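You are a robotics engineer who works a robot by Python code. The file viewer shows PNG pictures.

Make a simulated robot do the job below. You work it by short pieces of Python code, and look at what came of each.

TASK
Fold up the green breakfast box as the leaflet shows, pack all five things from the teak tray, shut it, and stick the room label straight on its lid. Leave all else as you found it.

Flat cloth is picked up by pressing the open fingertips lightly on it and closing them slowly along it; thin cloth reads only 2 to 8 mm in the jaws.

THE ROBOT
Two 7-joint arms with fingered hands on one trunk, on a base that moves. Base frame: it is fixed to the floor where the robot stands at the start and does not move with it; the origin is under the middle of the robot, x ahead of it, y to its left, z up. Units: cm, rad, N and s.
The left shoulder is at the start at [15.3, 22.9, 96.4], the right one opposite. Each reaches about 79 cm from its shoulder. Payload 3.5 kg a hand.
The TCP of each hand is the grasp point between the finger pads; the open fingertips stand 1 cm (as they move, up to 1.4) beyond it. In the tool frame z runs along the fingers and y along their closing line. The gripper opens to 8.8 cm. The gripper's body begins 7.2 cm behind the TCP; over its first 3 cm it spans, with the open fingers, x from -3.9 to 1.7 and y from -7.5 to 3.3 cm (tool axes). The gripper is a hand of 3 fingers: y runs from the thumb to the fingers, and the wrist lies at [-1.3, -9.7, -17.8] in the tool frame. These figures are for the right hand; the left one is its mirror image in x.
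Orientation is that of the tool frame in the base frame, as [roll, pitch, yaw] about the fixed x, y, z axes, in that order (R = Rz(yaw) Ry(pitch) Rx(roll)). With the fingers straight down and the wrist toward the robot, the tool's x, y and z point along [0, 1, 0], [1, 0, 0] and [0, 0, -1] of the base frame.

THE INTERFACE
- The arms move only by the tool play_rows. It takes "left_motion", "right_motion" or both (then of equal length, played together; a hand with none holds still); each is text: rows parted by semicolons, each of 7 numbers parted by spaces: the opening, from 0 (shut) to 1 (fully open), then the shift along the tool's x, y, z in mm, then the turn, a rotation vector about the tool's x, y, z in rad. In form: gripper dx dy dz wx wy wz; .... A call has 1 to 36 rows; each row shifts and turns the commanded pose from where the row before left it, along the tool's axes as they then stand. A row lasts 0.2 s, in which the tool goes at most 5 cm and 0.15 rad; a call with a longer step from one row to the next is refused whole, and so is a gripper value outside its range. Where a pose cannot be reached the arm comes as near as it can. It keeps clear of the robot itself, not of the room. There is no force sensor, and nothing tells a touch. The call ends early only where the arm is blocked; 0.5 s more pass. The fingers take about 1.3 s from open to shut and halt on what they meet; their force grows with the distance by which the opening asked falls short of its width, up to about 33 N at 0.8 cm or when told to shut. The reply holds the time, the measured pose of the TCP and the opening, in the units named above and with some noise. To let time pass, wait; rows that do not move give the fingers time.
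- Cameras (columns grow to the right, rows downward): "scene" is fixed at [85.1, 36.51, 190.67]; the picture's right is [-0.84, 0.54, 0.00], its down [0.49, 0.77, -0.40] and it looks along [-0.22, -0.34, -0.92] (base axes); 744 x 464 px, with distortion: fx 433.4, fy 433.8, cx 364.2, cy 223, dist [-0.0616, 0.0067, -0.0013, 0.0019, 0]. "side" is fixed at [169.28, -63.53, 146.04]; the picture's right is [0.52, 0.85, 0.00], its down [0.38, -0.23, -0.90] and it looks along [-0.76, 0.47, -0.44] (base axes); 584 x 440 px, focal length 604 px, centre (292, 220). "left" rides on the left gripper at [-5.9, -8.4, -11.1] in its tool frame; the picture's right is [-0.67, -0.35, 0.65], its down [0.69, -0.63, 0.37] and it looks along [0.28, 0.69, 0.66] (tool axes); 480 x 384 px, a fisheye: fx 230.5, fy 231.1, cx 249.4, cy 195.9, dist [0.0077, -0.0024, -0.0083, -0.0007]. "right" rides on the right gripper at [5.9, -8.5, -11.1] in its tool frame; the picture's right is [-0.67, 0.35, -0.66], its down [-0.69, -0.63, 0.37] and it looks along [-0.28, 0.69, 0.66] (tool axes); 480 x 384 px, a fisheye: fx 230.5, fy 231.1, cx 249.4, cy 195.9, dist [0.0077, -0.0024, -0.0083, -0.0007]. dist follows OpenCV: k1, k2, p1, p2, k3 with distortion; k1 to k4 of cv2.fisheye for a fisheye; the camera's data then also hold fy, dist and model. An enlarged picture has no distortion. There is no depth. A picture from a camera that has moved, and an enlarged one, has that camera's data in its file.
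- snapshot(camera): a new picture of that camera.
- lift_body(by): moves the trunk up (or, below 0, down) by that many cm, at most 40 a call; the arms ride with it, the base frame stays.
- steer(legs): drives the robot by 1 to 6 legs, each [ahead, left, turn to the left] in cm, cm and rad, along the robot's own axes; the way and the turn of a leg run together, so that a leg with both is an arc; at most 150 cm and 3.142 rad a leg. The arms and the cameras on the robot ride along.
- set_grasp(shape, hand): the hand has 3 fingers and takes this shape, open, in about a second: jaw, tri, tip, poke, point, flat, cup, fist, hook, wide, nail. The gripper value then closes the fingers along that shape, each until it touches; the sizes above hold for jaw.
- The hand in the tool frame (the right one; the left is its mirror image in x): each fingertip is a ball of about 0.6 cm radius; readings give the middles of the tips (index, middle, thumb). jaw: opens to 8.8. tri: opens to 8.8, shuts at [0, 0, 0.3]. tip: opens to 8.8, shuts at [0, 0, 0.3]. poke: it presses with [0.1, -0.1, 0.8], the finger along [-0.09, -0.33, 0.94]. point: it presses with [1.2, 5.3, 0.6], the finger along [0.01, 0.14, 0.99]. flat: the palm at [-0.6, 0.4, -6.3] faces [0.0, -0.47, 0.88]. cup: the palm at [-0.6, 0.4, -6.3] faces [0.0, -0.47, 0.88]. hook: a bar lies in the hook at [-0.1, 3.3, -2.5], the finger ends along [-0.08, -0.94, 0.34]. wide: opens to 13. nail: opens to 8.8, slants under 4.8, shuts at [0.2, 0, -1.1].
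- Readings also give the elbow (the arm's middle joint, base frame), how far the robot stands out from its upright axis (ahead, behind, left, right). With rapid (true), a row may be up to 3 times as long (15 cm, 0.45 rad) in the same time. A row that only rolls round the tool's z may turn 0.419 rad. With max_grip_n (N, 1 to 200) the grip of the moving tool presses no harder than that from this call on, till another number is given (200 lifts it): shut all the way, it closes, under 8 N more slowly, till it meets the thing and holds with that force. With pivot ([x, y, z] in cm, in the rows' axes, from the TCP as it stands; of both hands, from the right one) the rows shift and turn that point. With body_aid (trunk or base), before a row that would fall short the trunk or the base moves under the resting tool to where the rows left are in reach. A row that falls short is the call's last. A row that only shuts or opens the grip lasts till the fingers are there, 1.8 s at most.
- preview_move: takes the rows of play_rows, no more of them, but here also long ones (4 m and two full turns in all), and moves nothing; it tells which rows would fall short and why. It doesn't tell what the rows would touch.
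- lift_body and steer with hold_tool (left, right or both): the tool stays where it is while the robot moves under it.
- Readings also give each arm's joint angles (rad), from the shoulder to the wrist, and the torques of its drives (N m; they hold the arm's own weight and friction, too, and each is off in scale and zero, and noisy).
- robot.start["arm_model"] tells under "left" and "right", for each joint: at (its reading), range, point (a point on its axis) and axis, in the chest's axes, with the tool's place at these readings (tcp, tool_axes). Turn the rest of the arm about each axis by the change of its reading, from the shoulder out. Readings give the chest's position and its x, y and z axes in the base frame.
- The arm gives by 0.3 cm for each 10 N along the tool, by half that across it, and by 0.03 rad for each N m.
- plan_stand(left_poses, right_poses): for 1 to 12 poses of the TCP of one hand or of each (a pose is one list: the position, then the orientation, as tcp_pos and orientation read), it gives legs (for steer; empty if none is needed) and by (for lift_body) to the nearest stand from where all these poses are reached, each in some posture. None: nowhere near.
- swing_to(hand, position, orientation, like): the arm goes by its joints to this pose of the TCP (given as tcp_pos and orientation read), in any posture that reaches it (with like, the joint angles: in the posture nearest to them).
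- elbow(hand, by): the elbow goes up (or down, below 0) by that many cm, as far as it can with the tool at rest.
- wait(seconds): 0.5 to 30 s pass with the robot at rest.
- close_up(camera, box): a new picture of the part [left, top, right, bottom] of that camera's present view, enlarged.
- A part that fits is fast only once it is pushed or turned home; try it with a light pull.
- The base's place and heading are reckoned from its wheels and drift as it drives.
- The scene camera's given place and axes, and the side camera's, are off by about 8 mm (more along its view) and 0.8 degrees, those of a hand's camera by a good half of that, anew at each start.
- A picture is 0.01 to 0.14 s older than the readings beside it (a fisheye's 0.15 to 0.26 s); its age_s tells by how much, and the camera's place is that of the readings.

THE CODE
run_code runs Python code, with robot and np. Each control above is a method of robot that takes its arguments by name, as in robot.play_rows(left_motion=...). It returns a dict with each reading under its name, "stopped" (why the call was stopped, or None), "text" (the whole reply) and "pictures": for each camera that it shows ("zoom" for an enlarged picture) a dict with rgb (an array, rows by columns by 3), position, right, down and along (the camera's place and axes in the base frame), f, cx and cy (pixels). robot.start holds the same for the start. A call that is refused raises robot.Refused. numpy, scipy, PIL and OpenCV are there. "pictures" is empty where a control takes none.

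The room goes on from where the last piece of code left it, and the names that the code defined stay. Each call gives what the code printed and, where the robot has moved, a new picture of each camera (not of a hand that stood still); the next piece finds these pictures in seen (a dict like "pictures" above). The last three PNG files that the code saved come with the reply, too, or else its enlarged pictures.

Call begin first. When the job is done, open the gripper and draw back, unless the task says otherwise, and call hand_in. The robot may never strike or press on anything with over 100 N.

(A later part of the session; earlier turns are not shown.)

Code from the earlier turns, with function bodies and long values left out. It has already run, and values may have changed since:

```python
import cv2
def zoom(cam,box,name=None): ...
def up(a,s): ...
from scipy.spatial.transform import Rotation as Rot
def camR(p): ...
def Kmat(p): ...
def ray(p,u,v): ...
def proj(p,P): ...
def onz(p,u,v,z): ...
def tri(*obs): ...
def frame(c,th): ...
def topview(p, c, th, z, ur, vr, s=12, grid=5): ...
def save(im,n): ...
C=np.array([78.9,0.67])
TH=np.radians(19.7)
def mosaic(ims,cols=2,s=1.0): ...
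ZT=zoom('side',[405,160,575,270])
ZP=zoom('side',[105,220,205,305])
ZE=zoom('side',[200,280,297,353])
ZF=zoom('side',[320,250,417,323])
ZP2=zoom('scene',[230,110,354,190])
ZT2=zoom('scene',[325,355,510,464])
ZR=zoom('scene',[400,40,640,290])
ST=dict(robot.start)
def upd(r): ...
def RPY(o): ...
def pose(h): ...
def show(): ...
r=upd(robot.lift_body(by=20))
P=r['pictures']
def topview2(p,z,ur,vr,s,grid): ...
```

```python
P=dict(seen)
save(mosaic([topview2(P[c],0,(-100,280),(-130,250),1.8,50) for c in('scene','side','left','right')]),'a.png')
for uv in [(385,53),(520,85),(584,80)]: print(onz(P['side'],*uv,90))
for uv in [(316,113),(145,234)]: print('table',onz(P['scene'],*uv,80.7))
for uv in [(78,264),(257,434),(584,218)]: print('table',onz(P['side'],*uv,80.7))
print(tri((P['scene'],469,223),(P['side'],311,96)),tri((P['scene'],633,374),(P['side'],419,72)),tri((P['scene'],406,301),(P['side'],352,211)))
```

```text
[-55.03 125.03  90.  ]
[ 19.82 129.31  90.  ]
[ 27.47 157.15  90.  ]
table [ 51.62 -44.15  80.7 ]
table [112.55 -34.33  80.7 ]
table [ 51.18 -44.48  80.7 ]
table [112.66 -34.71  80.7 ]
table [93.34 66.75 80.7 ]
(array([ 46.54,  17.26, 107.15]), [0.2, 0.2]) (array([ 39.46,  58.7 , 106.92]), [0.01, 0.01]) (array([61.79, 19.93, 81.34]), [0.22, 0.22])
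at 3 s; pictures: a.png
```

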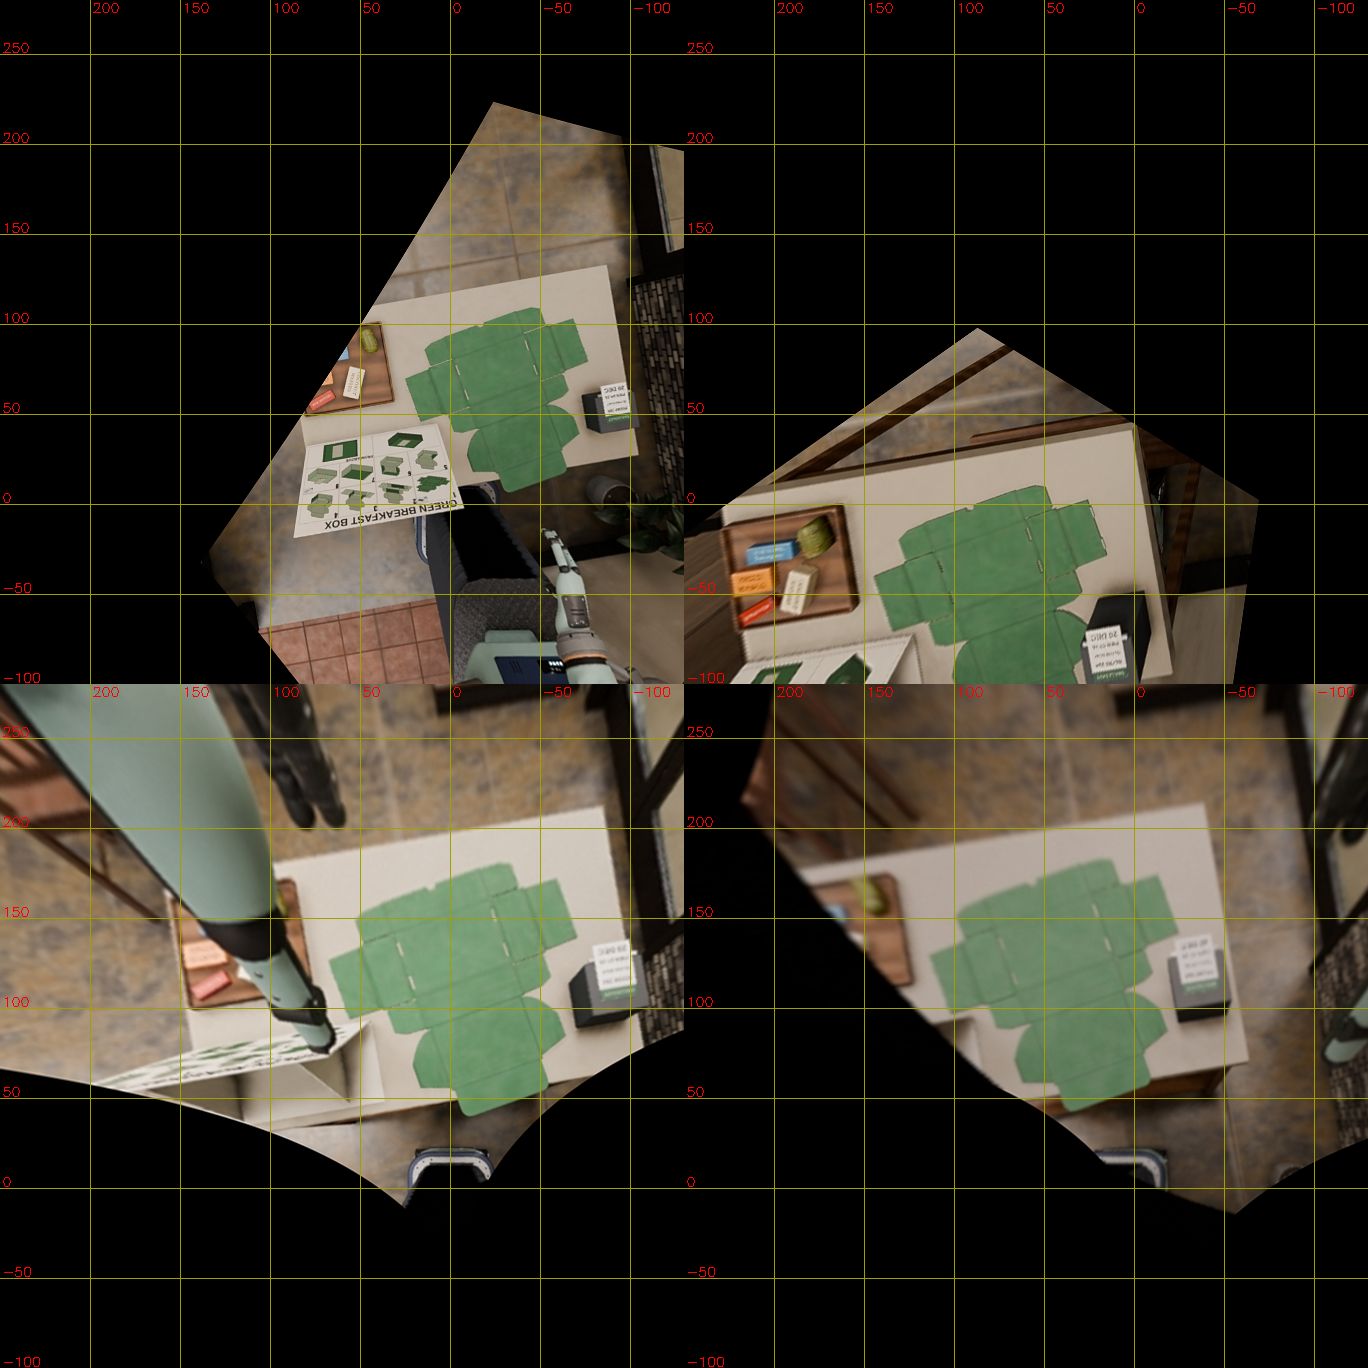

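```python
AM=robot.start['arm_model']
def fk_chest(h,q):
    m=AM[h]; R=np.eye(3); t=np.zeros(3); pts=[]
    for i in range(7):
        a=np.array(m['axis'][i]); a=a/np.linalg.norm(a); p=np.array(m['point'][i])
        pts.append(R@p+t)
        Ri=Rot.from_rotvec(a*(q[i]-m['at'][i])).as_matrix()
        t=R@(p-Ri@p)+t; R=R@Ri
    T=np.array(m['tool_axes']).T
    return R@np.array(m['tcp'])+t, R@T, np.array(pts)
def chest(): 
    A=np.array(ST['chest axes']).T; U,_,V=np.linalg.svd(A); return np.array(ST['chest position'],float),U@V
def fk(h,q,ch=None):
    c,A=ch or chest(); p,R,pts=fk_chest(h,q); return A@p+c,A@R,pts@A.T+c
for h in('left','right'):
    p,R,pts=fk(h,ST[h+'_joint angles']); print(p,ST[h+'_tcp_pos'],Rot.from_matrix(R).as_euler('xyz'),pts[3],ST[h+'_elbow'])
CMD={}; GR={'left':1.,'right':1.}
def sync(*hs):
    for h in hs or('left','right'): CMD[h]=pose(h)
sync()
def interp(p0,R0,p1,R1,n):
    rv=Rot.from_matrix(R0.T@R1).as_rotvec()
    return [(p0+(p1-p0)*k/n,R0@Rot.from_rotvec(rv*k/n).as_matrix()) for k in range(1,n+1)]
def expand(h,wps,step,rstep):
    # wps: list of (p,R,g) ; None keeps ; returns list of (p,R,g) per row
    p,R=CMD[h]; g=GR[h]; out=[]
    for w in wps:
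        p1=p if w[0] is None else np.array(w[0],float); R1=R if len(w)<2 or w[1] is None else w[1]; g1=g if len(w)<3 or w[2] is None else w[2]
        n=max(1,int(np.ceil(max(np.linalg.norm(p1-p)/step,np.linalg.norm(Rot.from_matrix(R.T@R1).as_rotvec())/rstep)-1e-6)))
        out+=[(a,b,g1) for a,b in interp(p,R,p1,R1,n)]; p,R,g=p1,R1,g1
    return out
def torows(p,R,seq):
    rows=[]
    for p1,R1,g in seq:
        d=R.T@(p1-p)*10; w=Rot.from_matrix(R.T@R1).as_rotvec()
        rows.append('%.4f %.3f %.3f %.3f %.5f %.5f %.5f'%(g,*d,*w)); p,R=p1,R1
    return ';'.join(rows)
LASTP={}
def play(seqs,quiet=False,**kw):
    n=max(len(s) for s in seqs.values())
    seqs={h:s+[s[-1]]*(n-len(s)) for h,s in seqs.items()}
    for i in range(0,n,36):
        a={h+'_motion':torows(*CMD[h],s[i:i+36]) for h,s in seqs.items()}
        r=upd(robot.play_rows(**a,**kw)); LASTP.update(r['pictures'])
        for h,s in seqs.items():
            e=s[i:i+36][-1]; CMD[h]=(e[0],e[1]); GR[h]=e[2]
        if r['stopped']:
            print('STOPPED',r['stopped']); sync(*seqs.keys()); raise RuntimeError('stopped')
    if not quiet:
        for h in seqs:
            p,R=pose(h); print(h,'at',p,'err',p-CMD[h][0],'rot',np.round(Rot.from_matrix(R@CMD[h][1].T).as_rotvec(),3).tolist(),'w',ST[h+'_gripper_width'],'t',ST['clock'])
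    return r
def go(left=None,right=None,step=3.0,rstep=0.12,quiet=False,**kw):
    seqs={}
    for h,w in(('left',left),('right',right)):
        if w is not None: seqs[h]=expand(h,w if isinstance(w,list) else [w],step,rstep)
    return play(seqs,quiet,**kw)
def prev(h,wps,step=4,rstep=.14):
    s=expand(h,wps if isinstance(wps,list) else [wps],step,rstep)
    if len(s)>36: s=s[::int(np.ceil(len(s)/35))]+[s[-1]]
    return robot.preview_move(**{h+'_motion':torows(*CMD[h],s)})['text']
def Rz(a): return Rot.from_euler('z',a,degrees=True).as_matrix()
def Rx(a): return Rot.from_euler('x',a,degrees=True).as_matrix()
def Ry(a): return Rot.from_euler('y',a,degrees=True).as_matrix()
RD=np.array([[0,1,0],[1,0,0],[0,0,-1.]])
print(prev('left',([40,25,128],Rz(60)@RD)))
```

```text
[ 46.04   6.28 128.41] [46.45, 6.16, 128.27] [ 3.14 -0.    1.57] [ 24.76  33.4  141.31] [24.72, 33.35, 141.43]
[ 43.19 -37.9  128.69] [43.64, -37.98, 128.33] [ 3.14 -0.    1.57] [  6.36 -44.89 138.68] [6.35, -44.63, 138.95]
every row is in reach
left fingertips at the last pose, as now bent (base frame): [[42.6, 29.2, 128.0], [41.5, 30.0, 127.9], [37.2, 20.9, 128.1]]
at 3 s; pictures: scene, side
```

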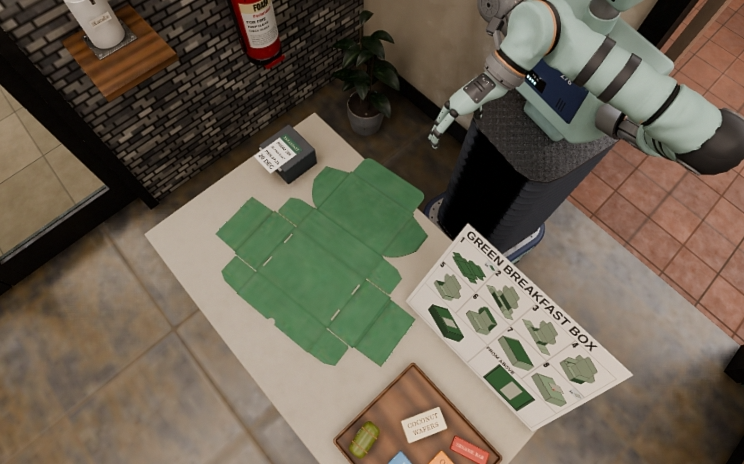

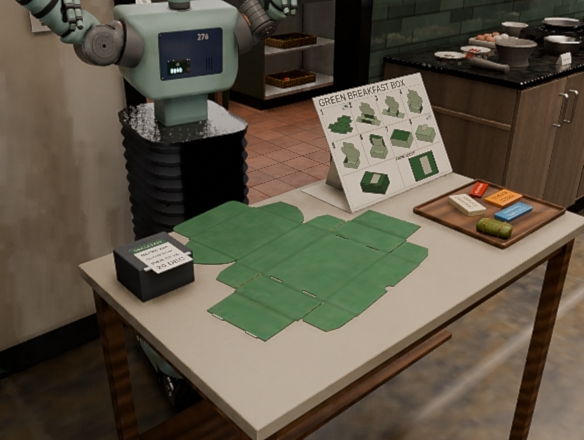

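```python
w=([25,55,126],Rz(100)@RD)
print(prev('left',w))
r=go(left=w); show()
p=r['pictures']['left']; save(mosaic([up(p['rgb'],1.6),topview2(p,0,(-100,280),(-50,330),1.8,50)]),'a.png')
```

```text
left hand would fall short: row 9, 10, 11, 12, 13, 14 (row 9: joint 1, 5 at its end (1 is at the shoulder); short by 2.2 cm and 0.07 rad; another posture of the arm reaches the last pose; with body_aid the robot looks for a place from which the rows are in reach)
left fingertips at the last pose, as now bent (base frame): [[24.4, 60.1, 126.0], [23.0, 60.0, 125.9], [25.6, 50.3, 126.1]]
left at [ 33.58  35.81 126.95] err [  8.58 -19.19   0.95] rot [0.001, -0.0, -0.695] w 8.77 t 5.9
left [ 33.58  35.81 126.95] [3.141, 0.0, 2.621] w 8.77 jaw q [ 2.98  1.7  -2.15  2.14  2.85 -2.7   2.9 ] elb [  9.47  48.73 135.91]
right [ 43.48 -37.86 128.49] [-3.141, -0.002, 1.571] w 8.8 jaw q [ 0.25  2.36  0.19  1.66  2.6  -1.35  0.68] elb [  6.46 -44.64 139.08]
chest [0.58, -0.1, 117.41] [0.9936, 0.0001, -0.1134] trunk [-25.0, 20.5] base [-0.09, 0.38, -0.002] t 5.9 out [49.9, 23.0, 56.1, 52.3]
Traceback (most recent call last):
  File "code11", line 5, in <module>
    p=r['pictures']['left']; save(mosaic([up(p['rgb'],1.6),topview2(p,0,(-100,280),(-50,330),1.8,50)]),'a.png')
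      ~~~~~~~~~~~~~^^^^^^^^
KeyError: 'left'
at 6 s; pictures: scene, left, side
```

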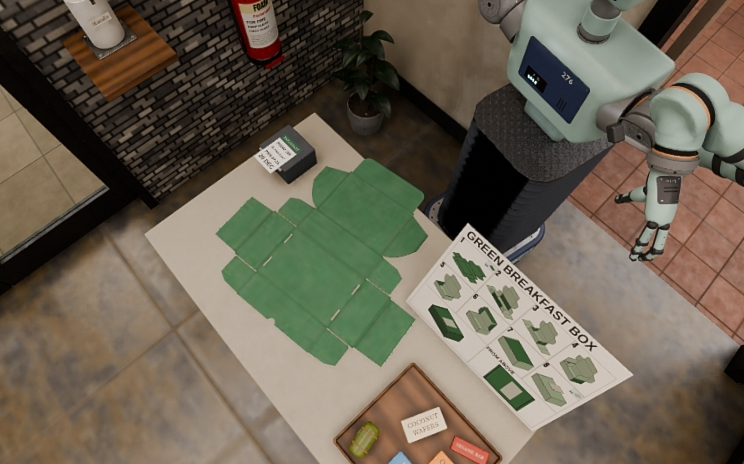

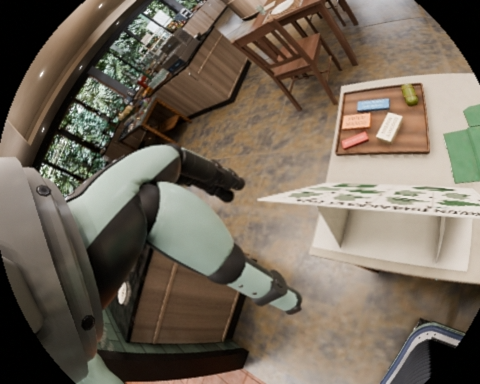

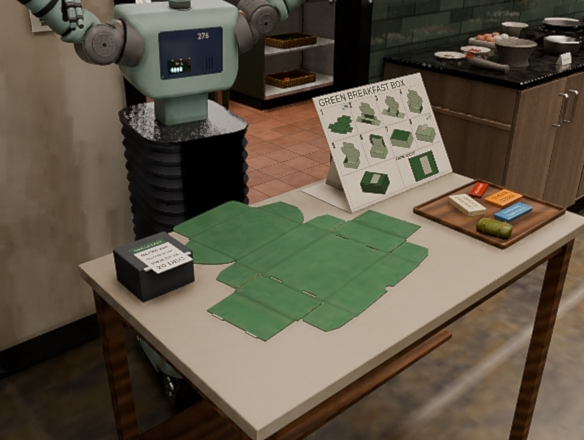

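```python
print(r['text'][:600]); print(r['pictures'].keys(), r['stopped'])
sync('left')
p=seen['left']; save(mosaic([topview2(p,0,(-100,280),(-50,330),2.4,50)],1),'a.png')
```

```text
clock: 5.9
left_tcp_pos: [33.58, 35.81, 126.95]
left_orientation: [3.141, 0.0, 2.621]
left_gripper_width: 8.77
left_shape: jaw
left_fingertips: [[-0.53, 4.84, 0.24], [0.82, 4.96, 0.3], [-0.01, -5.0, 0.12]]
left_joint angles: [2.983, 1.698, -2.147, 2.14, 2.848, -2.698, 2.899]
left_joint torques: [4.0, -3.84, 2.98, -2.6, -0.36, -0.32, 0.14]
left_elbow: [9.47, 48.73, 135.91]
left hand out of reach, approached as far as the arm can: row 11 (row 11: joint 1, 5 at its end (1 is at the shoulder); short by 0.4 cm and 0.017 rad)
right_tcp_pos: [43.48, -37.86, 128.49]
right_orientation: [-3.141, -0.002,
dict_keys([]) None
at 6 s; pictures: a.png
```

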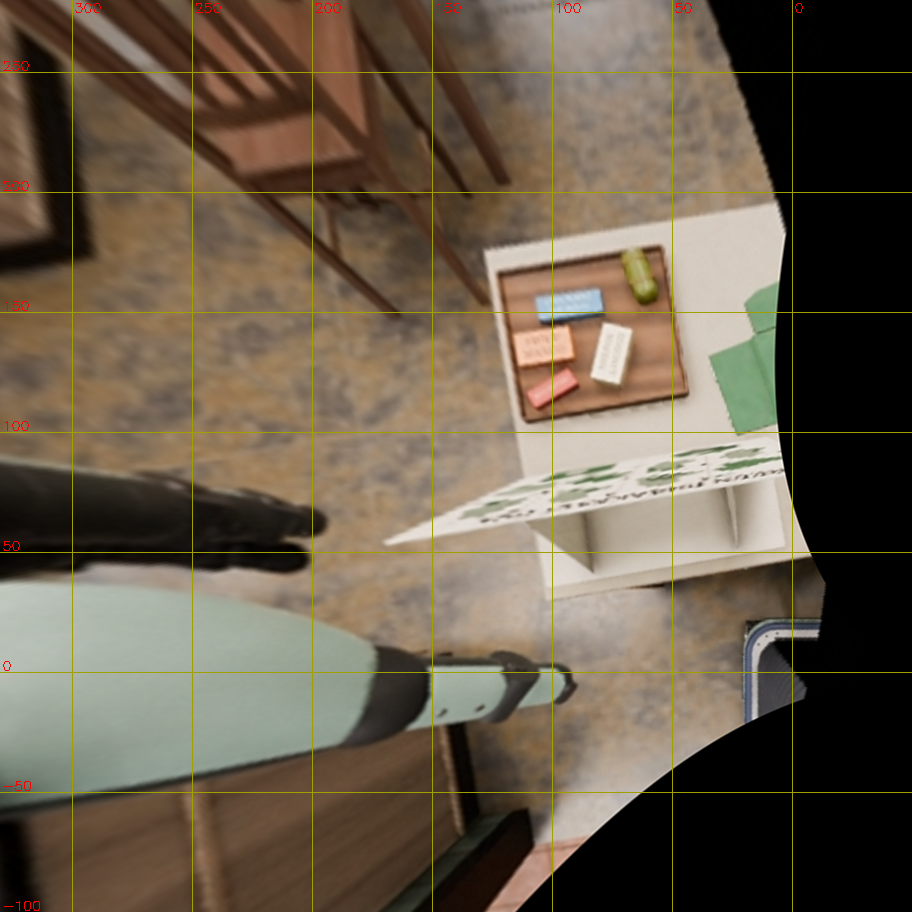

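```python
def play(seqs,quiet=False,**kw):
    n=max(len(s) for s in seqs.values())
    seqs={h:s+[s[-1]]*(n-len(s)) for h,s in seqs.items()}
    for i in range(0,n,36):
        a={h+'_motion':torows(*CMD[h],s[i:i+36]) for h,s in seqs.items()}
        r=upd(robot.play_rows(**a,**kw))
        for h,s in seqs.items():
            e=s[i:i+36][-1]; CMD[h]=(e[0],e[1]); GR[h]=e[2]
        odd=[l for l in r['text'].split('\n') if l.split(':')[0] not in robot.start and l.strip()]
        if odd: print('NOTE',odd)
        if r['stopped'] or 'out of reach' in r['text']:
            print('STOPPED',r['stopped']); sync(*seqs.keys()); show(); raise RuntimeError('stopped')
    if not quiet:
        for h in seqs:
            p,R=pose(h); print(h,'at',p,'err',p-CMD[h][0],'rot',np.round(Rot.from_matrix(R@CMD[h][1].T).as_rotvec(),3).tolist(),'w',ST[h+'_gripper_width'],'t',ST['clock'])
    return r
sync()
go(left=([44,14,126],RD),right=([44,-16,126],RD)); show()
r=upd(robot.steer(legs=[[0,0,0.16],[0,86,0]])); print(r['stopped']); show()
```

```text
NOTE ["left joints allow a turn about the tool's z of: [1.571, -1.222]", "right joints allow a turn about the tool's z of: [0.0, -1.396]"]
left at [ 43.86  14.06 126.13] err [-0.14  0.06  0.13] rot [-0.003, 0.003, 0.0] w 8.77 t 8.8
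right at [ 44.1  -16.01 126.14] err [ 0.1  -0.01  0.14] rot [0.002, -0.002, 0.0] w 8.8 t 8.8
left [ 43.86  14.06 126.13] [-3.139, 0.003, 1.571] w 8.77 jaw q [ 2.31  1.26 -1.44  1.96  2.26 -1.79  1.77] elb [ 22.48  40.83 138.09]
right [ 44.1  -16.01 126.14] [3.14, -0.002, 1.571] w 8.8 jaw q [-0.39  2.56  1.13  1.8   2.36 -1.46  1.44] elb [ 15.43 -39.19 141.11]
chest [0.62, -0.06, 117.46] [0.9936, 0.0, -0.1133] trunk [-25.0, 20.5] base [-0.09, 0.38, -0.002] t 8.8 out [50.4, 23.0, 47.6, 46.5]
None
left [ 28.18 103.32 126.06] [-3.139, 0.006, 1.711] w 8.77 jaw q [ 2.31  1.26 -1.44  1.96  2.26 -1.79  1.77] elb [  2.9  127.06 137.92]
right [ 32.55  73.44 126.29] [3.14, -0.003, 1.711] w 8.8 jaw q [-0.39  2.56  1.13  1.8   2.36 -1.46  1.44] elb [  7.28  46.91 140.72]
chest [-12.67, 83.33, 117.44] [0.9838, 0.1386, -0.1134] trunk [-25.1, 20.4] base [-13.53, 83.14, 0.138] t 14.5 out [50.4, 25.0, 47.7, 46.4]
at 14 s; pictures: scene, right, left, side
```

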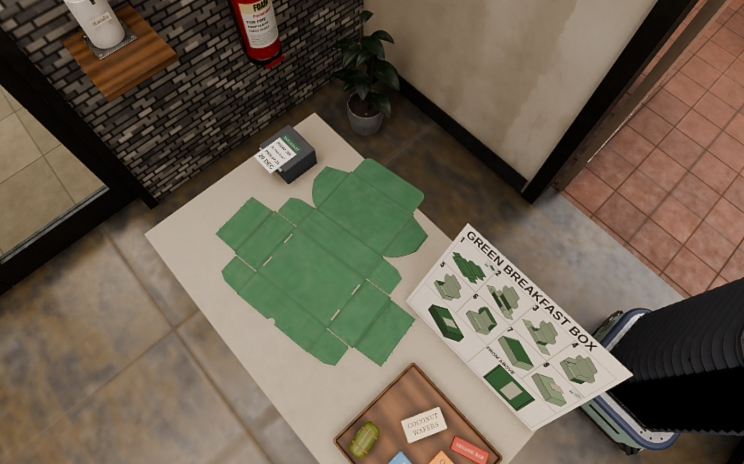

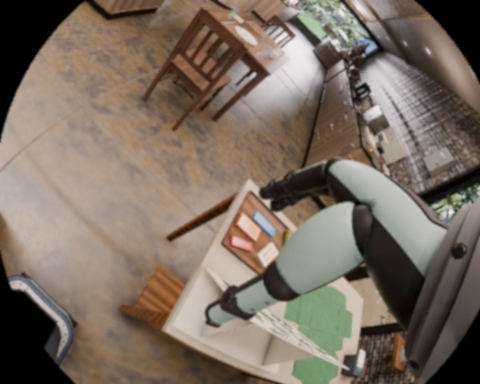

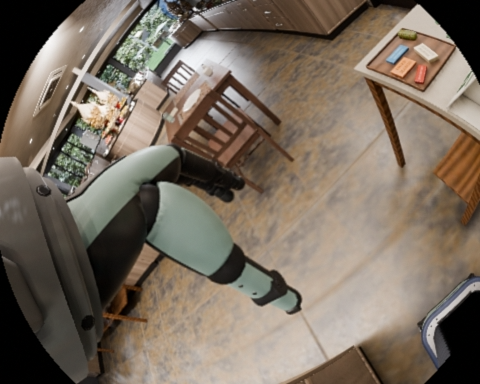

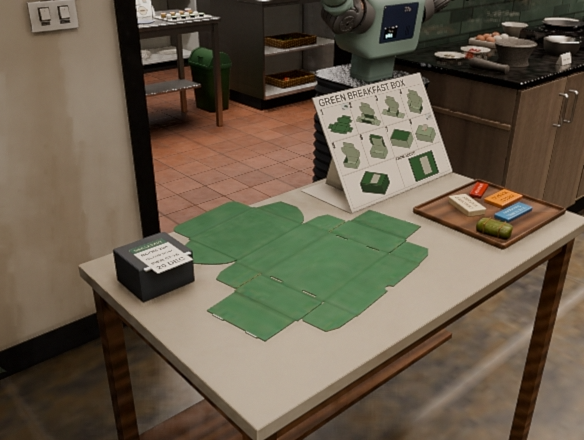

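```python
sync()
TA=np.radians(9.1); nT=np.array([np.cos(TA),np.sin(TA)]); lT=np.array([-np.sin(TA),np.cos(TA)])
def tab(P): return np.array([P[0]*nT[0]+P[1]*nT[1],P[0]*lT[0]+P[1]*lT[1]])
pr,pl=seen['right'],seen['left']
for n,uv,z in [('chair1',(145,99),0),('chair2',(174,129),0),('t2leg',(216,120),0),('tableC',(250,180),80.7),('tableD',(163,330),80.7),('legC',(168,239),0)]: print(n,tab(onz(pr,*uv,z)))
for n,uv,z in [('chair1',(260,191),0),('chair2',(293,160),0),('tableC',(355,68),80.7),('counter',(357,346),90),('legC',(402,166),0)]: print(n,tab(onz(pl,*uv,z)))
print('robot',tab(ST['robot x, y, heading']))
```

```text
chair1 [172.97 136.07]
chair2 [172.09  99.14]
t2leg [221.81  80.81]
tableC [101.22  50.77]
tableD [39.98 51.9 ]
legC [97.15 48.32]
chair1 [173.76 136.39]
chair2 [171.11  97.48]
tableC [101.27  50.86]
counter [ 34.33 107.45]
legC [97.67 47.85]
robot [-0.21 84.23]
at 14 s; pictures: none, as the robot has not moved
```

```python
print(tab(onz(pl,357,346,0)),tab(onz(pl,357,346,8)),tab(onz(pl,378,383,8)),tab(onz(pl,282,383,8)))
z=zoom('left',[240,250,480,384]); save(up(z['rgb'],1.5),'a.png')
sd=seen['side']
for zz in (80,85,90): print(zz,tab(onz(sd,520,86,zz)),tab(onz(sd,395,66,zz)))
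```

```text
[ 31.9 137.1] [ 32.11 134.47] [  6.04 135.1 ] [ 32.95 188.76]
80 [ 20.11 161.09] [-43.14 150.38]
85 [ 30.48 142.12] [-27.98 132.22]
90 [ 40.85 123.15] [-12.82 114.06]
at 14 s; pictures: a.png
```

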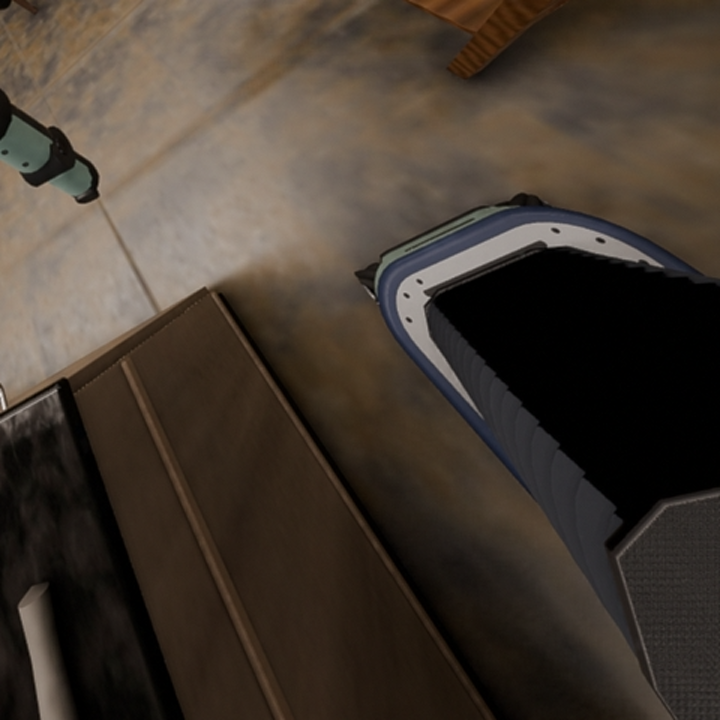

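```python
def untab(a,b): return a*nT+b*lT
def wrap(a): return (a+np.pi)%(2*np.pi)-np.pi
def drive_xy(x,y,**kw):
    X,Y,H=ST['robot x, y, heading']; d=Rz(np.degrees(-H))[:2,:2]@(np.array([x-X,y-Y]))
    r=upd(robot.steer(legs=[[float(d[0]),float(d[1]),0]],**kw)); sync(); print('stop',r['stopped'],'at',ST['robot x, y, heading'],tab(ST['robot x, y, heading']),np.degrees(ST['robot x, y, heading'][2]-TA))
    odd=[l for l in r['text'].split('\n') if l.split(':')[0] not in robot.start and l.strip() and 'allow a turn' not in l]
    if odd: print(odd)
def turn_to(H,**kw):
    r=upd(robot.steer(legs=[[0,0,float(wrap(H-ST['robot x, y, heading'][2]))]],**kw)); sync(); print('stop',r['stopped'],'at',ST['robot x, y, heading'],np.degrees(ST['robot x, y, heading'][2]-TA))
drive_xy(*untab(40,92)); drive_xy(*untab(116,101)); turn_to(TA+np.radians(-52))
```

```text
stop None at [24.09, 97.48, 0.137] [39.2  92.44] -1.2504782067077214
stop None at [97.72, 117.8, 0.14] [115.12 100.86] -1.0785908681684742
stop None at [97.52, 117.96, -0.728] -50.81132748552393
at 25 s; pictures: scene, right, left, side
```

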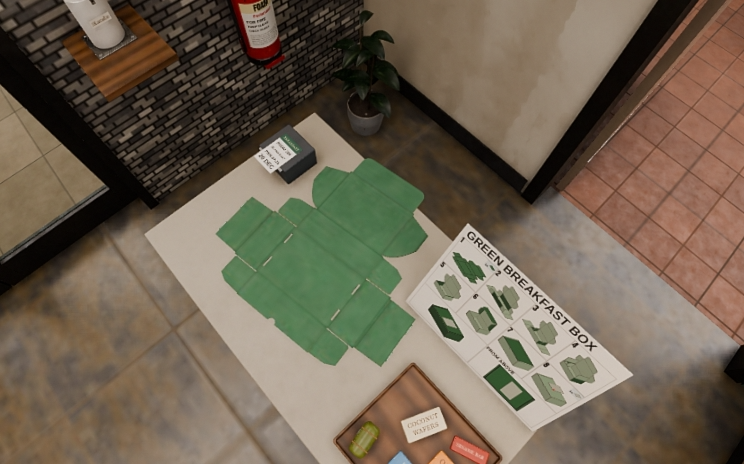

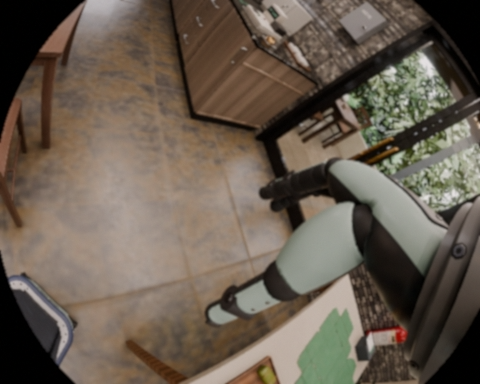

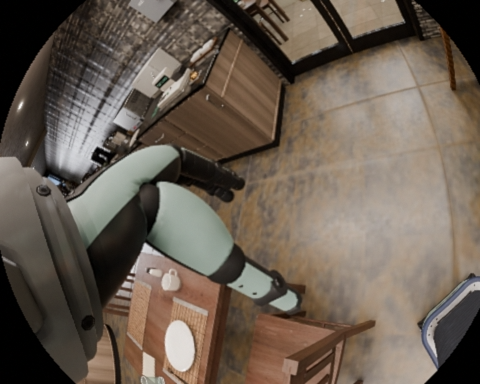

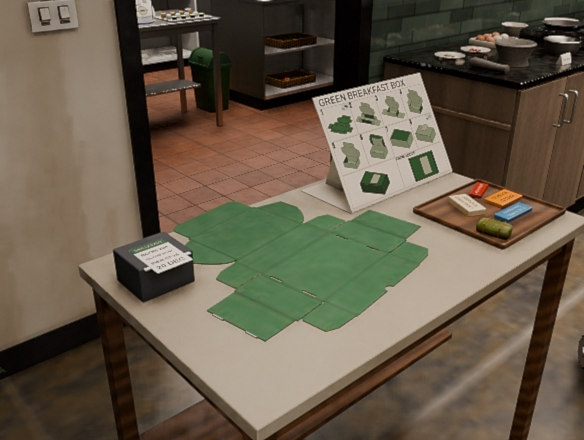

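```python
pr,pl=seen['right'],seen['left']
c1=tab(onz(pl,374,323,0)); c2=tab(onz(pr,128,342,0)); print(c1,c2,tab(onz(pr,18,224,0)), tab(onz(pr,348,276,80.7)))
assert c1[0]>164 and c2[0]<104
drive_xy(*untab(156,48)); drive_xy(*untab(155,-5)); turn_to(TA+np.pi)
```

```text
[168.5   96.34] [96.71 47.9 ] [170.03  97.89] [ 97.08 -51.76]
stop None at [146.75, 71.87, -0.736] [156.27  47.76] -51.26969372162859
stop None at [154.32, 20.13, -0.746] [155.56  -4.53] -51.84265151675941
stop None at [154.05, 20.19, -2.963] -178.8673946972629
at 38 s; pictures: scene, right, left, side
```

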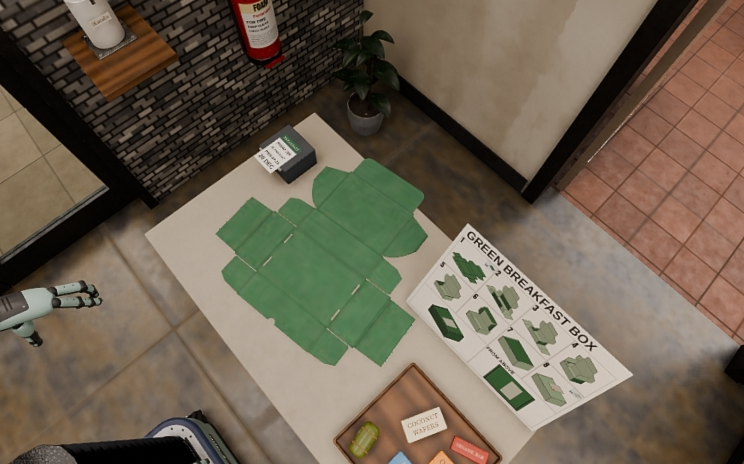

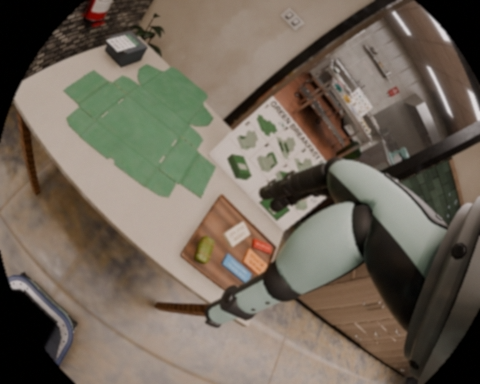

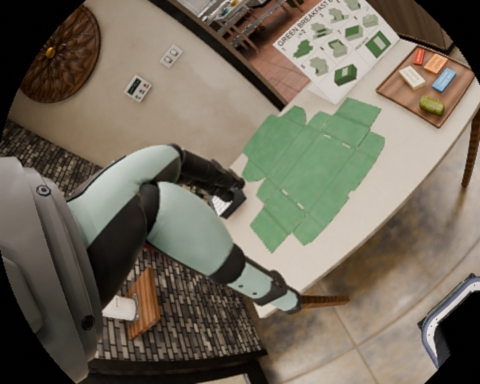

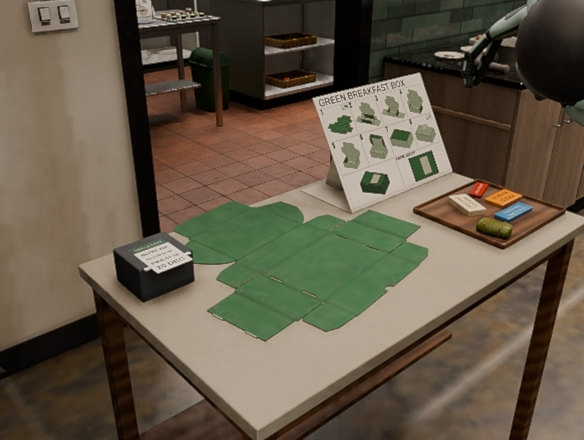

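```python
def chest_at(h,x,y,H):
    pit=np.radians(max(0,24.7-0.905*h)); L=30.7
    A=Rz(np.degrees(H))@Ry(np.degrees(pit))
    c=np.array([x,y,0])+Rz(np.degrees(H))@np.array([-2.8+L*np.sin(pit),0,66.9+h+L*np.cos(pit)])
    return c,A
AMn={h:dict(ax=[np.array(a)/np.linalg.norm(a) for a in AM[h]['axis']],pt=[np.array(p) for p in AM[h]['point']],at=np.array(AM[h]['at']),lo=np.array(AM[h]['range'])[:,0],hi=np.array(AM[h]['range'])[:,1],tcp=np.array(AM[h]['tcp']),T=np.array(AM[h]['tool_axes']).T) for h in AM}
def rod(a,t):
    K=np.array([[0,-a[2],a[1]],[a[2],0,-a[0]],[-a[1],a[0],0]]); return np.eye(3)+np.sin(t)*K+(1-np.cos(t))*K@K
def fkJ(h,q):
    m=AMn[h]; R=np.eye(3); t=np.zeros(3); P=[];A=[]
    for i in range(7):
        P.append(R@m['pt'][i]+t); A.append(R@m['ax'][i]); Ri=rod(m['ax'][i],q[i]-m['at'][i]); t=R@(m['pt'][i]-Ri@m['pt'][i])+t; R=R@Ri
    p=R@m['tcp']+t; P=np.array(P);A=np.array(A)
    return p,R@m['T'],P,np.vstack([np.cross(A,p-P).T,A.T*30])
def logR(R):
    c=np.clip((np.trace(R)-1)/2,-1,1); th=np.arccos(c); v=np.array([R[2,1]-R[1,2],R[0,2]-R[2,0],R[1,0]-R[0,1]])/2
    s=np.linalg.norm(v); return v*(th/s) if s>1e-6 else v
def ik1(h,p,R,q0,ch,it=60,null=0.05):
    c,A=ch; pc=A.T@(p-c); Rc=A.T@R; m=AMn[h]; q=np.array(q0,float); mid=(m['lo']+m['hi'])/2; rg=(m['hi']-m['lo'])/2
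    for k in range(it):
        pp,RR,P,J=fkJ(h,q); e=np.r_[pc-pp,30*logR(Rc@RR.T)]
        n=np.linalg.norm(e)
        if n>15: e*=15/n
        Jp=J.T@np.linalg.inv(J@J.T+2*np.eye(6))
        z=-((q-mid)/rg)**5*null*8 if k<it-10 else np.zeros(7)
        q=np.clip(q+Jp@e+(np.eye(7)-Jp@J)@z,m['lo'],m['hi'])
    pp,RR,P,J=fkJ(h,q); e=np.r_[pc-pp,30*logR(Rc@RR.T)]
    return q,np.linalg.norm(e),np.min(np.minimum(q-m['lo'],m['hi']-q)),P@A.T+c
rng=np.random.default_rng(0)
def ikall(h,p,R,ch,n=16):
    m=AMn[h]; out=[]
    for k in range(n):
        q,e,mg,P=ik1(h,p,R,m['lo']+(m['hi']-m['lo'])*rng.uniform(.1,.9,7),ch)
        if e<.3 and not any(np.abs(q-o[0]).max()<.5 for o in out): out.append((q,mg,P))
    return sorted(out,key=lambda o:-o[1])
for hh,D in((5,54),(12,54),(20,54)):
    ch=chest_at(hh,-D,0,0); print('h',hh,'D',D)
    for nm,p,R in[('down0',(0,-5,82),RD),('down90',(0,-5,82),Rz(90)@RD),('back',(12,-20,82),Rz(90)@RD),('side45',(0,-29,82),Rz(90)@Ry(-30)@RD),('front',(-16,-5,82),Ry(-20)@RD)]:
        o=ikall('right',np.array(p,float),R,ch,10)
        print('  ',nm,[(np.round(q,1).tolist(),round(mg,2),np.round(P[3]).tolist()) for q,mg,P in o[:3]])
```

```text
h 5 D 54
   down0 [([2.3, 0.9, -1.9, 2.1, -2.4, 1.3, -1.7], np.float64(0.42), [-14.0, -31.0, 113.0]), ([1.0, -0.3, -0.1, 2.0, 0.6, -2.6, 1.2], np.float64(0.11), [-26.0, -11.0, 77.0]), ([1.4, 0.6, -0.8, 2.1, 2.9, 2.4, -2.8], np.float64(0.0), [-14.0, -32.0, 89.0])]
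   down90 [([1.3, 0.8, -0.7, 1.7, 2.1, -1.6, -0.0], np.float64(0.79), [-15.0, -37.0, 91.0]), ([1.8, 1.0, -1.4, 1.7, -1.4, 1.0, 2.2], np.float64(0.77), [-14.0, -38.0, 104.0])]
   back [([1.7, 1.0, -1.2, 1.0, -1.4, 1.6, 1.4], np.float64(1.0), [-14.0, -38.0, 100.0]), ([1.4, 0.8, -0.4, 1.0, 2.2, -2.0, -0.5], np.float64(0.63), [-14.0, -36.0, 92.0]), ([2.1, 0.1, 2.0, 1.0, 1.1, 2.3, 0.1], np.float64(0.46), [-11.0, -15.0, 103.0])]
   side45 [([0.9, 1.2, -0.4, 1.4, -1.2, 1.7, 1.2], np.float64(1.11), [-27.0, -49.0, 92.0]), ([1.3, 1.5, -1.3, 1.4, -0.6, 1.5, 0.9], np.float64(1.07), [-26.0, -50.0, 101.0]), ([1.8, 1.5, -2.0, 1.4, -2.6, -1.4, -1.6], np.float64(0.23), [-24.0, -48.0, 106.0])]
   front []
h 12 D 54
   down0 [([1.4, 0.7, -1.2, 1.9, 1.2, -1.8, 2.0], np.float64(0.63), [-16.0, -34.0, 101.0]), ([0.8, 0.2, -0.5, 1.9, 0.8, -2.2, 1.5], np.float64(0.58), [-26.0, -25.0, 84.0]), ([2.0, 0.7, -2.0, 1.9, -2.5, 1.2, -1.5], np.float64(0.31), [-15.0, -29.0, 117.0])]
   down90 [([1.1, 0.6, -0.7, 1.5, 1.9, -1.5, -0.3], np.float64(0.94), [-19.0, -34.0, 95.0]), ([1.5, 0.8, -1.3, 1.5, -1.5, 1.0, 2.1], np.float64(0.92), [-17.0, -37.0, 105.0]), ([2.2, 0.6, -2.5, 1.5, -2.5, -0.6, -1.8], np.float64(0.06), [-15.0, -25.0, 121.0])]
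   back [([1.5, 0.7, -1.3, 0.6, -1.4, 1.6, 1.2], np.float64(0.53), [-15.0, -32.0, 105.0]), ([1.6, 0.2, 1.7, 0.6, 1.7, 2.1, 0.5], np.float64(0.53), [-14.0, -21.0, 103.0]), ([1.3, 0.5, -0.2, 0.6, 1.8, -2.0, -0.8], np.float64(0.52), [-15.0, -29.0, 100.0])]
   side45 [([1.0, 1.1, -0.8, 1.1, -1.1, 1.7, 0.9], np.float64(1.06), [-27.0, -47.0, 99.0]), ([1.6, 1.2, -2.0, 1.1, -2.4, -1.5, -1.7], np.float64(0.42), [-22.0, -45.0, 109.0]), ([0.8, 0.7, 0.0, 1.1, 2.6, -2.2, -0.7], np.float64(0.28), [-27.0, -41.0, 91.0])]
   front [([0.1, 0.0, -0.8, 2.4, -0.2, -1.8, 1.1], np.float64(0.09), [-47.0, -22.0, 78.0]), ([2.3, 0.2, -2.2, 2.4, 1.3, -2.0, -2.7], np.float64(0.08), [-17.0, -13.0, 119.0]), ([2.5, -0.1, -2.4, 2.4, -2.9, 1.6, -0.3], np.float64(0.01), [-23.0, -4.0, 123.0])]
h 20 D 54
   down0 [([0.7, 0.2, -0.6, 1.6, 0.6, -1.7, 1.4], np.float64(0.65), [-29.0, -27.0, 94.0]), ([0.8, 0.3, -0.7, 1.6, 2.8, 1.7, -2.8], np.float64(0.08), [-28.0, -28.0, 95.0])]
   down90 [([1.2, 0.6, -1.2, 1.1, -1.6, 1.1, 1.8], np.float64(0.98), [-21.0, -32.0, 107.0]), ([1.0, 0.4, -0.6, 1.1, 1.8, -1.5, -0.6], np.float64(0.77), [-24.0, -29.0, 100.0])]
   back []
   side45 []
   front [([0.1, 0.2, -0.9, 2.1, -0.1, -1.6, 1.4], np.float64(0.38), [-47.0, -29.0, 87.0]), ([0.7, 0.6, -1.4, 2.2, 2.1, 2.1, -2.3], np.float64(0.36), [-31.0, -35.0, 96.0]), ([1.9, 0.1, -2.4, 2.1, 1.1, -1.9, -2.7], np.float64(0.17), [-19.0, -13.0, 120.0])]
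at 38 s; pictures: none, as the robot has not moved
```

```python
zr=zoom('right',[50,55,230,200]); zl=zoom('left',[225,90,405,255])
for z in(zr,zl): print({a:(b if a!='rgb' else b.shape) for a,b in z.items()})
THW=TH+np.pi
save(mosaic([topview(z,C,THW,80.8,(-25,42),(-36,36),s=10) for z in(zl,zr)]),'a.png')
```

```text
{'position': array([117.53,  23.82, 137.29]), 'right': array([-0.46,  0.6 ,  0.65]), 'down': array([ 0.5 ,  0.79, -0.37]), 'along': array([-0.73,  0.15, -0.66]), 'f': 343.7, 'cx': 508.8, 'cy': 415.0, 'age_s': 0.242, 'rgb': (480, 480, 3)}
{'position': array([121.  ,   5.71, 137.11]), 'right': array([ 0.23,  0.72, -0.65]), 'down': array([ 0.74, -0.56, -0.36]), 'along': array([-0.63, -0.4 , -0.66]), 'f': 484.2, 'cx': 55.0, 'cy': 308.8, 'age_s': 0.233, 'rgb': (480, 480, 3)}
at 38 s; pictures: a.png
```

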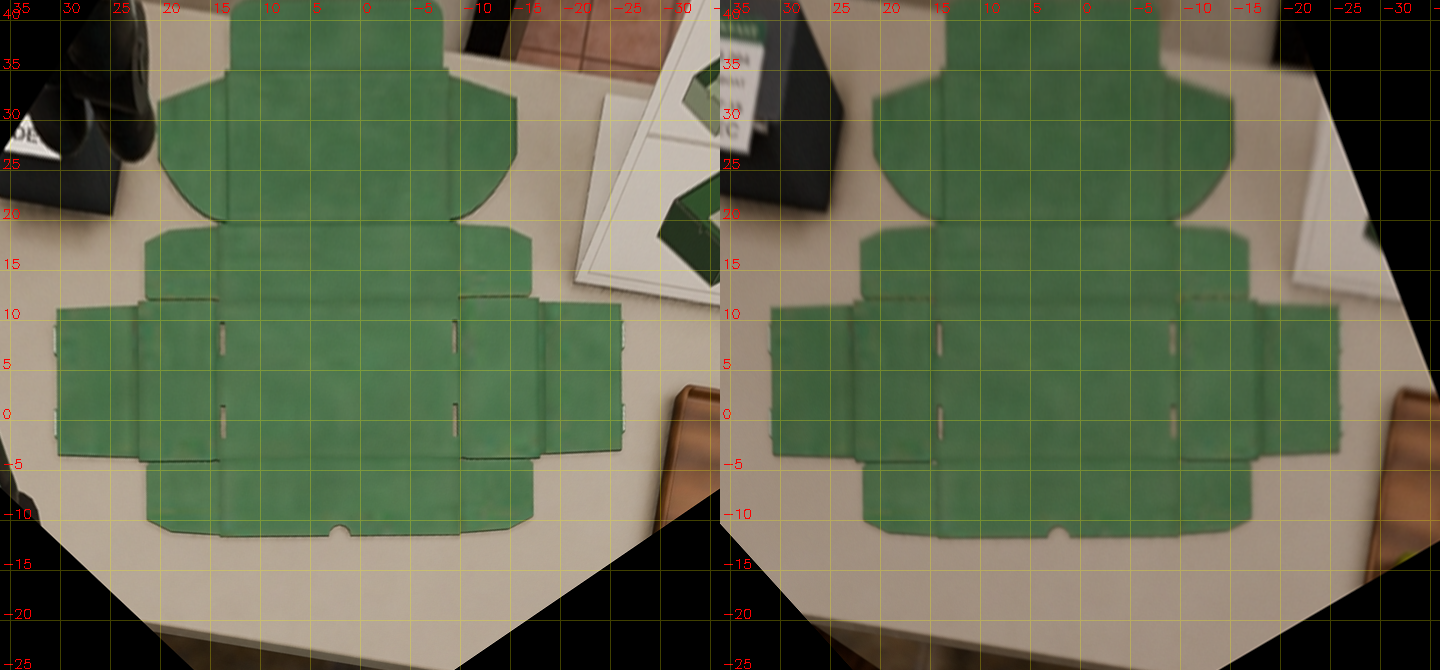

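```python
C1=C+Rz(np.degrees(THW))[:2,:2]@np.array([4.0,2.1]); H1=THW+np.radians(.4)
turn_to(H1)
tgt=C1+Rz(np.degrees(H1))[:2,:2]@np.array([-55,0]); print(tgt,tab(tgt))
drive_xy(*tgt); show()
```

```text
stop None at [154.3, 20.29, -2.795] -169.2417037390651
[127.49  16.25] [128.46  -4.12]
stop None at [127.67, 15.9, -2.795] [128.58  -4.49] -169.2417037390651
left [ 91.19 -12.05 125.99] [-3.137, 0.002, -1.225] w 8.77 jaw q [ 2.31  1.26 -1.44  1.97  2.26 -1.79  1.77] elb [120.53 -30.18 138.2 ]
right [ 80.76  16.12 126.18] [-3.141, -0.001, -1.225] w 8.8 jaw q [-0.39  2.56  1.13  1.8   2.36 -1.46  1.44] elb [ 99.98  47.45 140.9 ]
chest [127.11, 15.83, 117.39] [-0.9347, -0.3367, -0.1143] trunk [-25.1, 20.4] base [127.67, 15.9, -2.795] t 41.5 out [50.5, 26.4, 47.6, 46.5]
at 41 s; pictures: scene, right, left, side
```

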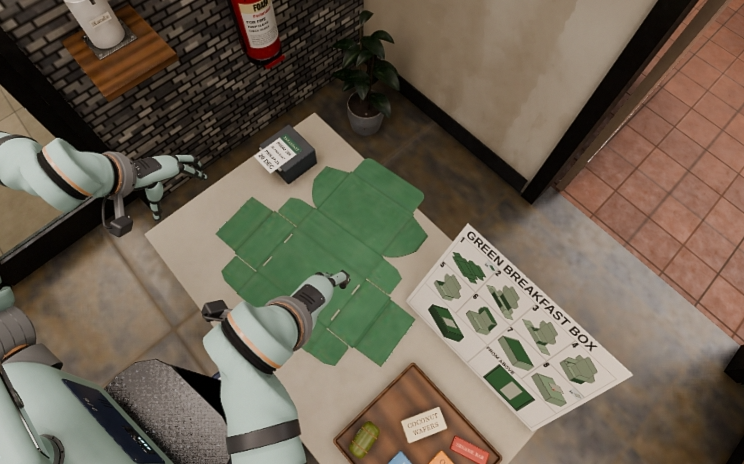

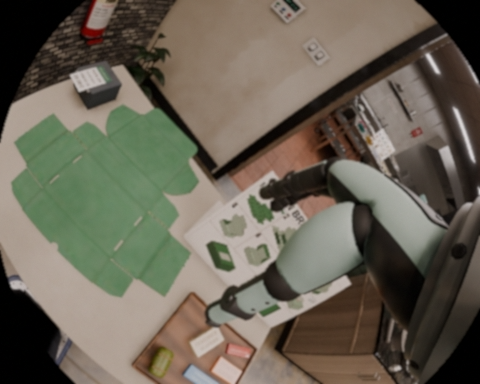

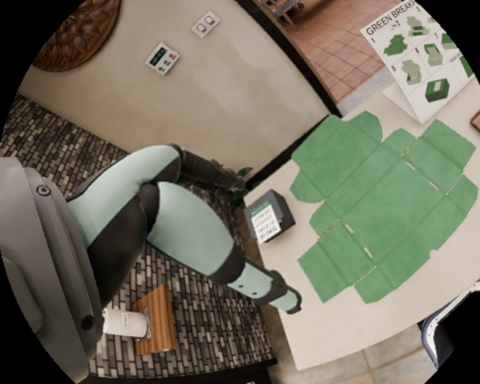

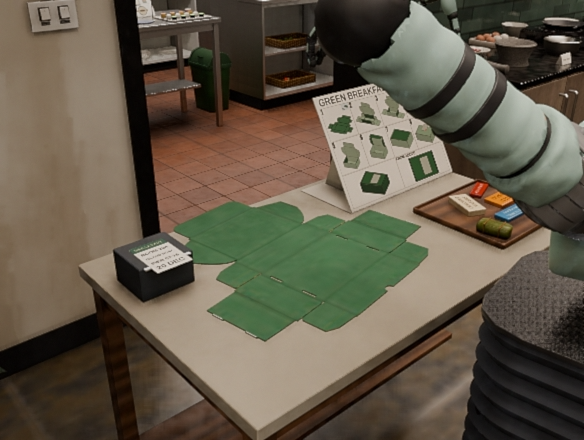

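```python
WO=np.array([C1[0],C1[1],80.1]); WH=H1
def RW(): return Rz(np.degrees(WH))
def w2b(p): return WO+np.array(p,float)@RW().T
def b2w(p): return (np.array(p,float)-WO)@RW()
def wpose(h): p,R=pose(h); return b2w(p),RW().T@R
def wcmd(h): p,R=CMD[h]; return b2w(p),RW().T@R
def W(p=None,R=None,g=None): return (None if p is None else w2b(p),None if R is None else RW()@R,g)
MIR=np.diag([1,-1,1.]); MX=np.diag([-1,1,1.])
def mirR(R): return MIR@R@MX
def swing(h,p,R,like=None):
    P,RR,_=W(p,R); kw={} if like is None else {'like':[float(x) for x in like]}
    r=upd(robot.swing_to(hand=h,position=[float(x) for x in P],orientation=[float(x) for x in Rot.from_matrix(RR).as_euler('xyz')],**kw)); sync(h); print(h,'swing',r['stopped'],wpose(h)[0],np.array(ST[h+'_joint angles']),'elbow',b2w(ST[h+'_elbow']))
def lift(by):
    r=upd(robot.lift_body(by=by)); sync(); print('lift',r['stopped'],ST['trunk travel left (down, up)'],b2w(ST['chest position']))
ch=chest()
for h,sg in(('right',-1),('left',1)):
    R=Rz(-sg*55)@RD; P,RR,_=W((-8,sg*20,30),R)
    print(h,[(np.round(q,2).tolist(),round(mg,2),np.round(b2w(Pp[3])).tolist()) for q,mg,Pp in ikall(h,P,RR,ch,16)])
```

```text
right [([1.42, 1.42, -1.0, 1.94, 2.2, -1.24, 0.24], np.float64(0.57), [-33.0, -48.0, 44.0]), ([1.09, 1.21, -0.51, 1.92, -1.96, 1.6, 2.61], np.float64(0.39), [-31.0, -47.0, 36.0]), ([1.57, 1.46, -1.21, 1.94, -1.54, 1.14, 2.69], np.float64(0.31), [-33.0, -48.0, 46.0]), ([2.37, -0.24, 2.23, 1.94, 1.04, 2.17, 0.33], np.float64(0.16), [-28.0, -4.0, 51.0]), ([-0.91, 2.41, 1.1, 1.77, 2.56, -0.86, -0.2], np.float64(0.16), [-36.0, -44.0, 53.0]), ([-0.62, 2.52, 0.71, 1.79, -0.64, 0.73, 2.28], np.float64(0.05), [-37.0, -41.0, 57.0])]
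left [([1.22, 1.33, -0.72, 1.94, 2.15, -1.42, 0.36], np.float64(0.57), [-31.0, 49.0, 40.0]), ([1.14, 1.26, -0.58, 1.94, -1.9, 1.53, 2.66], np.float64(0.34), [-31.0, 48.0, 37.0]), ([-0.89, 2.41, 1.09, 1.79, 2.54, -0.85, -0.18], np.float64(0.16), [-36.0, 45.0, 53.0]), ([2.37, -0.25, 2.23, 1.95, 1.04, 2.16, 0.34], np.float64(0.15), [-28.0, 5.0, 51.0]), ([2.37, -0.26, 2.23, 1.95, -0.59, -2.17, -1.29], np.float64(0.14), [-28.0, 5.0, 51.0]), ([-0.6, 2.52, 0.7, 1.8, -0.65, 0.71, 2.31], np.float64(0.05), [-37.0, 42.0, 57.0])]
at 41 s; pictures: none, as the robot has not moved
```

```python
QA=[1.3,1.35,-0.85,1.94,2.18,-1.33,0.3]
swing('right',(-8,-20,36),Rz(55)@RD,QA); swing('left',(-8,20,36),Rz(-55)@RD,QA)
lift(-8)
r=upd(robot.set_grasp(shape='nail',hand='left')); print(r['text'])
```

```text
right swing None [ -8.02 -20.1   36.01] [ 1.43  1.36 -0.81  1.87  2.31 -1.5   0.37] elbow [-31.82 -47.71  44.03]
left swing None [-8.12 19.9  36.04] [ 1.49  1.4  -0.85  1.88  2.33 -1.47  0.37] elbow [-31.52  48.21  44.2 ]
lift None [-16.4, 29.0] [-51.25   0.25  28.4 ]
clock: 48.6
left_tcp_pos: [90.2, -18.72, 108.18]
left_orientation: [3.138, 0.003, -2.177]
left_gripper_width: 8.78
left_shape: nail
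left_fingertips: [[-0.01, 4.87, 0.21], [0.8, -0.33, -3.76], [-0.01, -5.0, 0.12]]
left_joint angles: [1.492, 1.47, -0.691, 1.988, 2.361, -1.532, 0.471]
left_joint torques: [6.99, 3.77, 4.1, -1.68, -0.06, 0.11, 0.07]
left_elbow: [120.62, -38.49, 114.82]
right_tcp_pos: [76.44, 18.87, 108.09]
right_orientation: [-3.14, -0.001, -0.255]
right_gripper_width: 8.8
right_shape: jaw
right_fingertips: [[0.51, 4.9, 0.23], [-0.86, 4.94, 0.31], [0.03, -5.03, 0.15]]
right_joint angles: [1.492, 1.457, -0.689, 1.972, 2.37, -1.548, 0.456]
right_joint torques: [11.27, 4.86, 4.78, -1.47, 0.0, 0.43, -0.08]
right_elbow: [87.22, 53.28, 114.75]
trunk travel left (down, up): [-16.4, 29.0]
robot x, y, heading: [127.69, 15.9, -2.795]
stands out: [52.3, 26.4, 55.8, 55.7]
chest position: [124.01, 14.71, 108.5]
chest axes: [[-0.9174, -0.3304, -0.2216], [0.3389, -0.9408, 0.0], [-0.2085, -0.0751, 0.9751]]
at 49 s; pictures: scene, right, left, side
```

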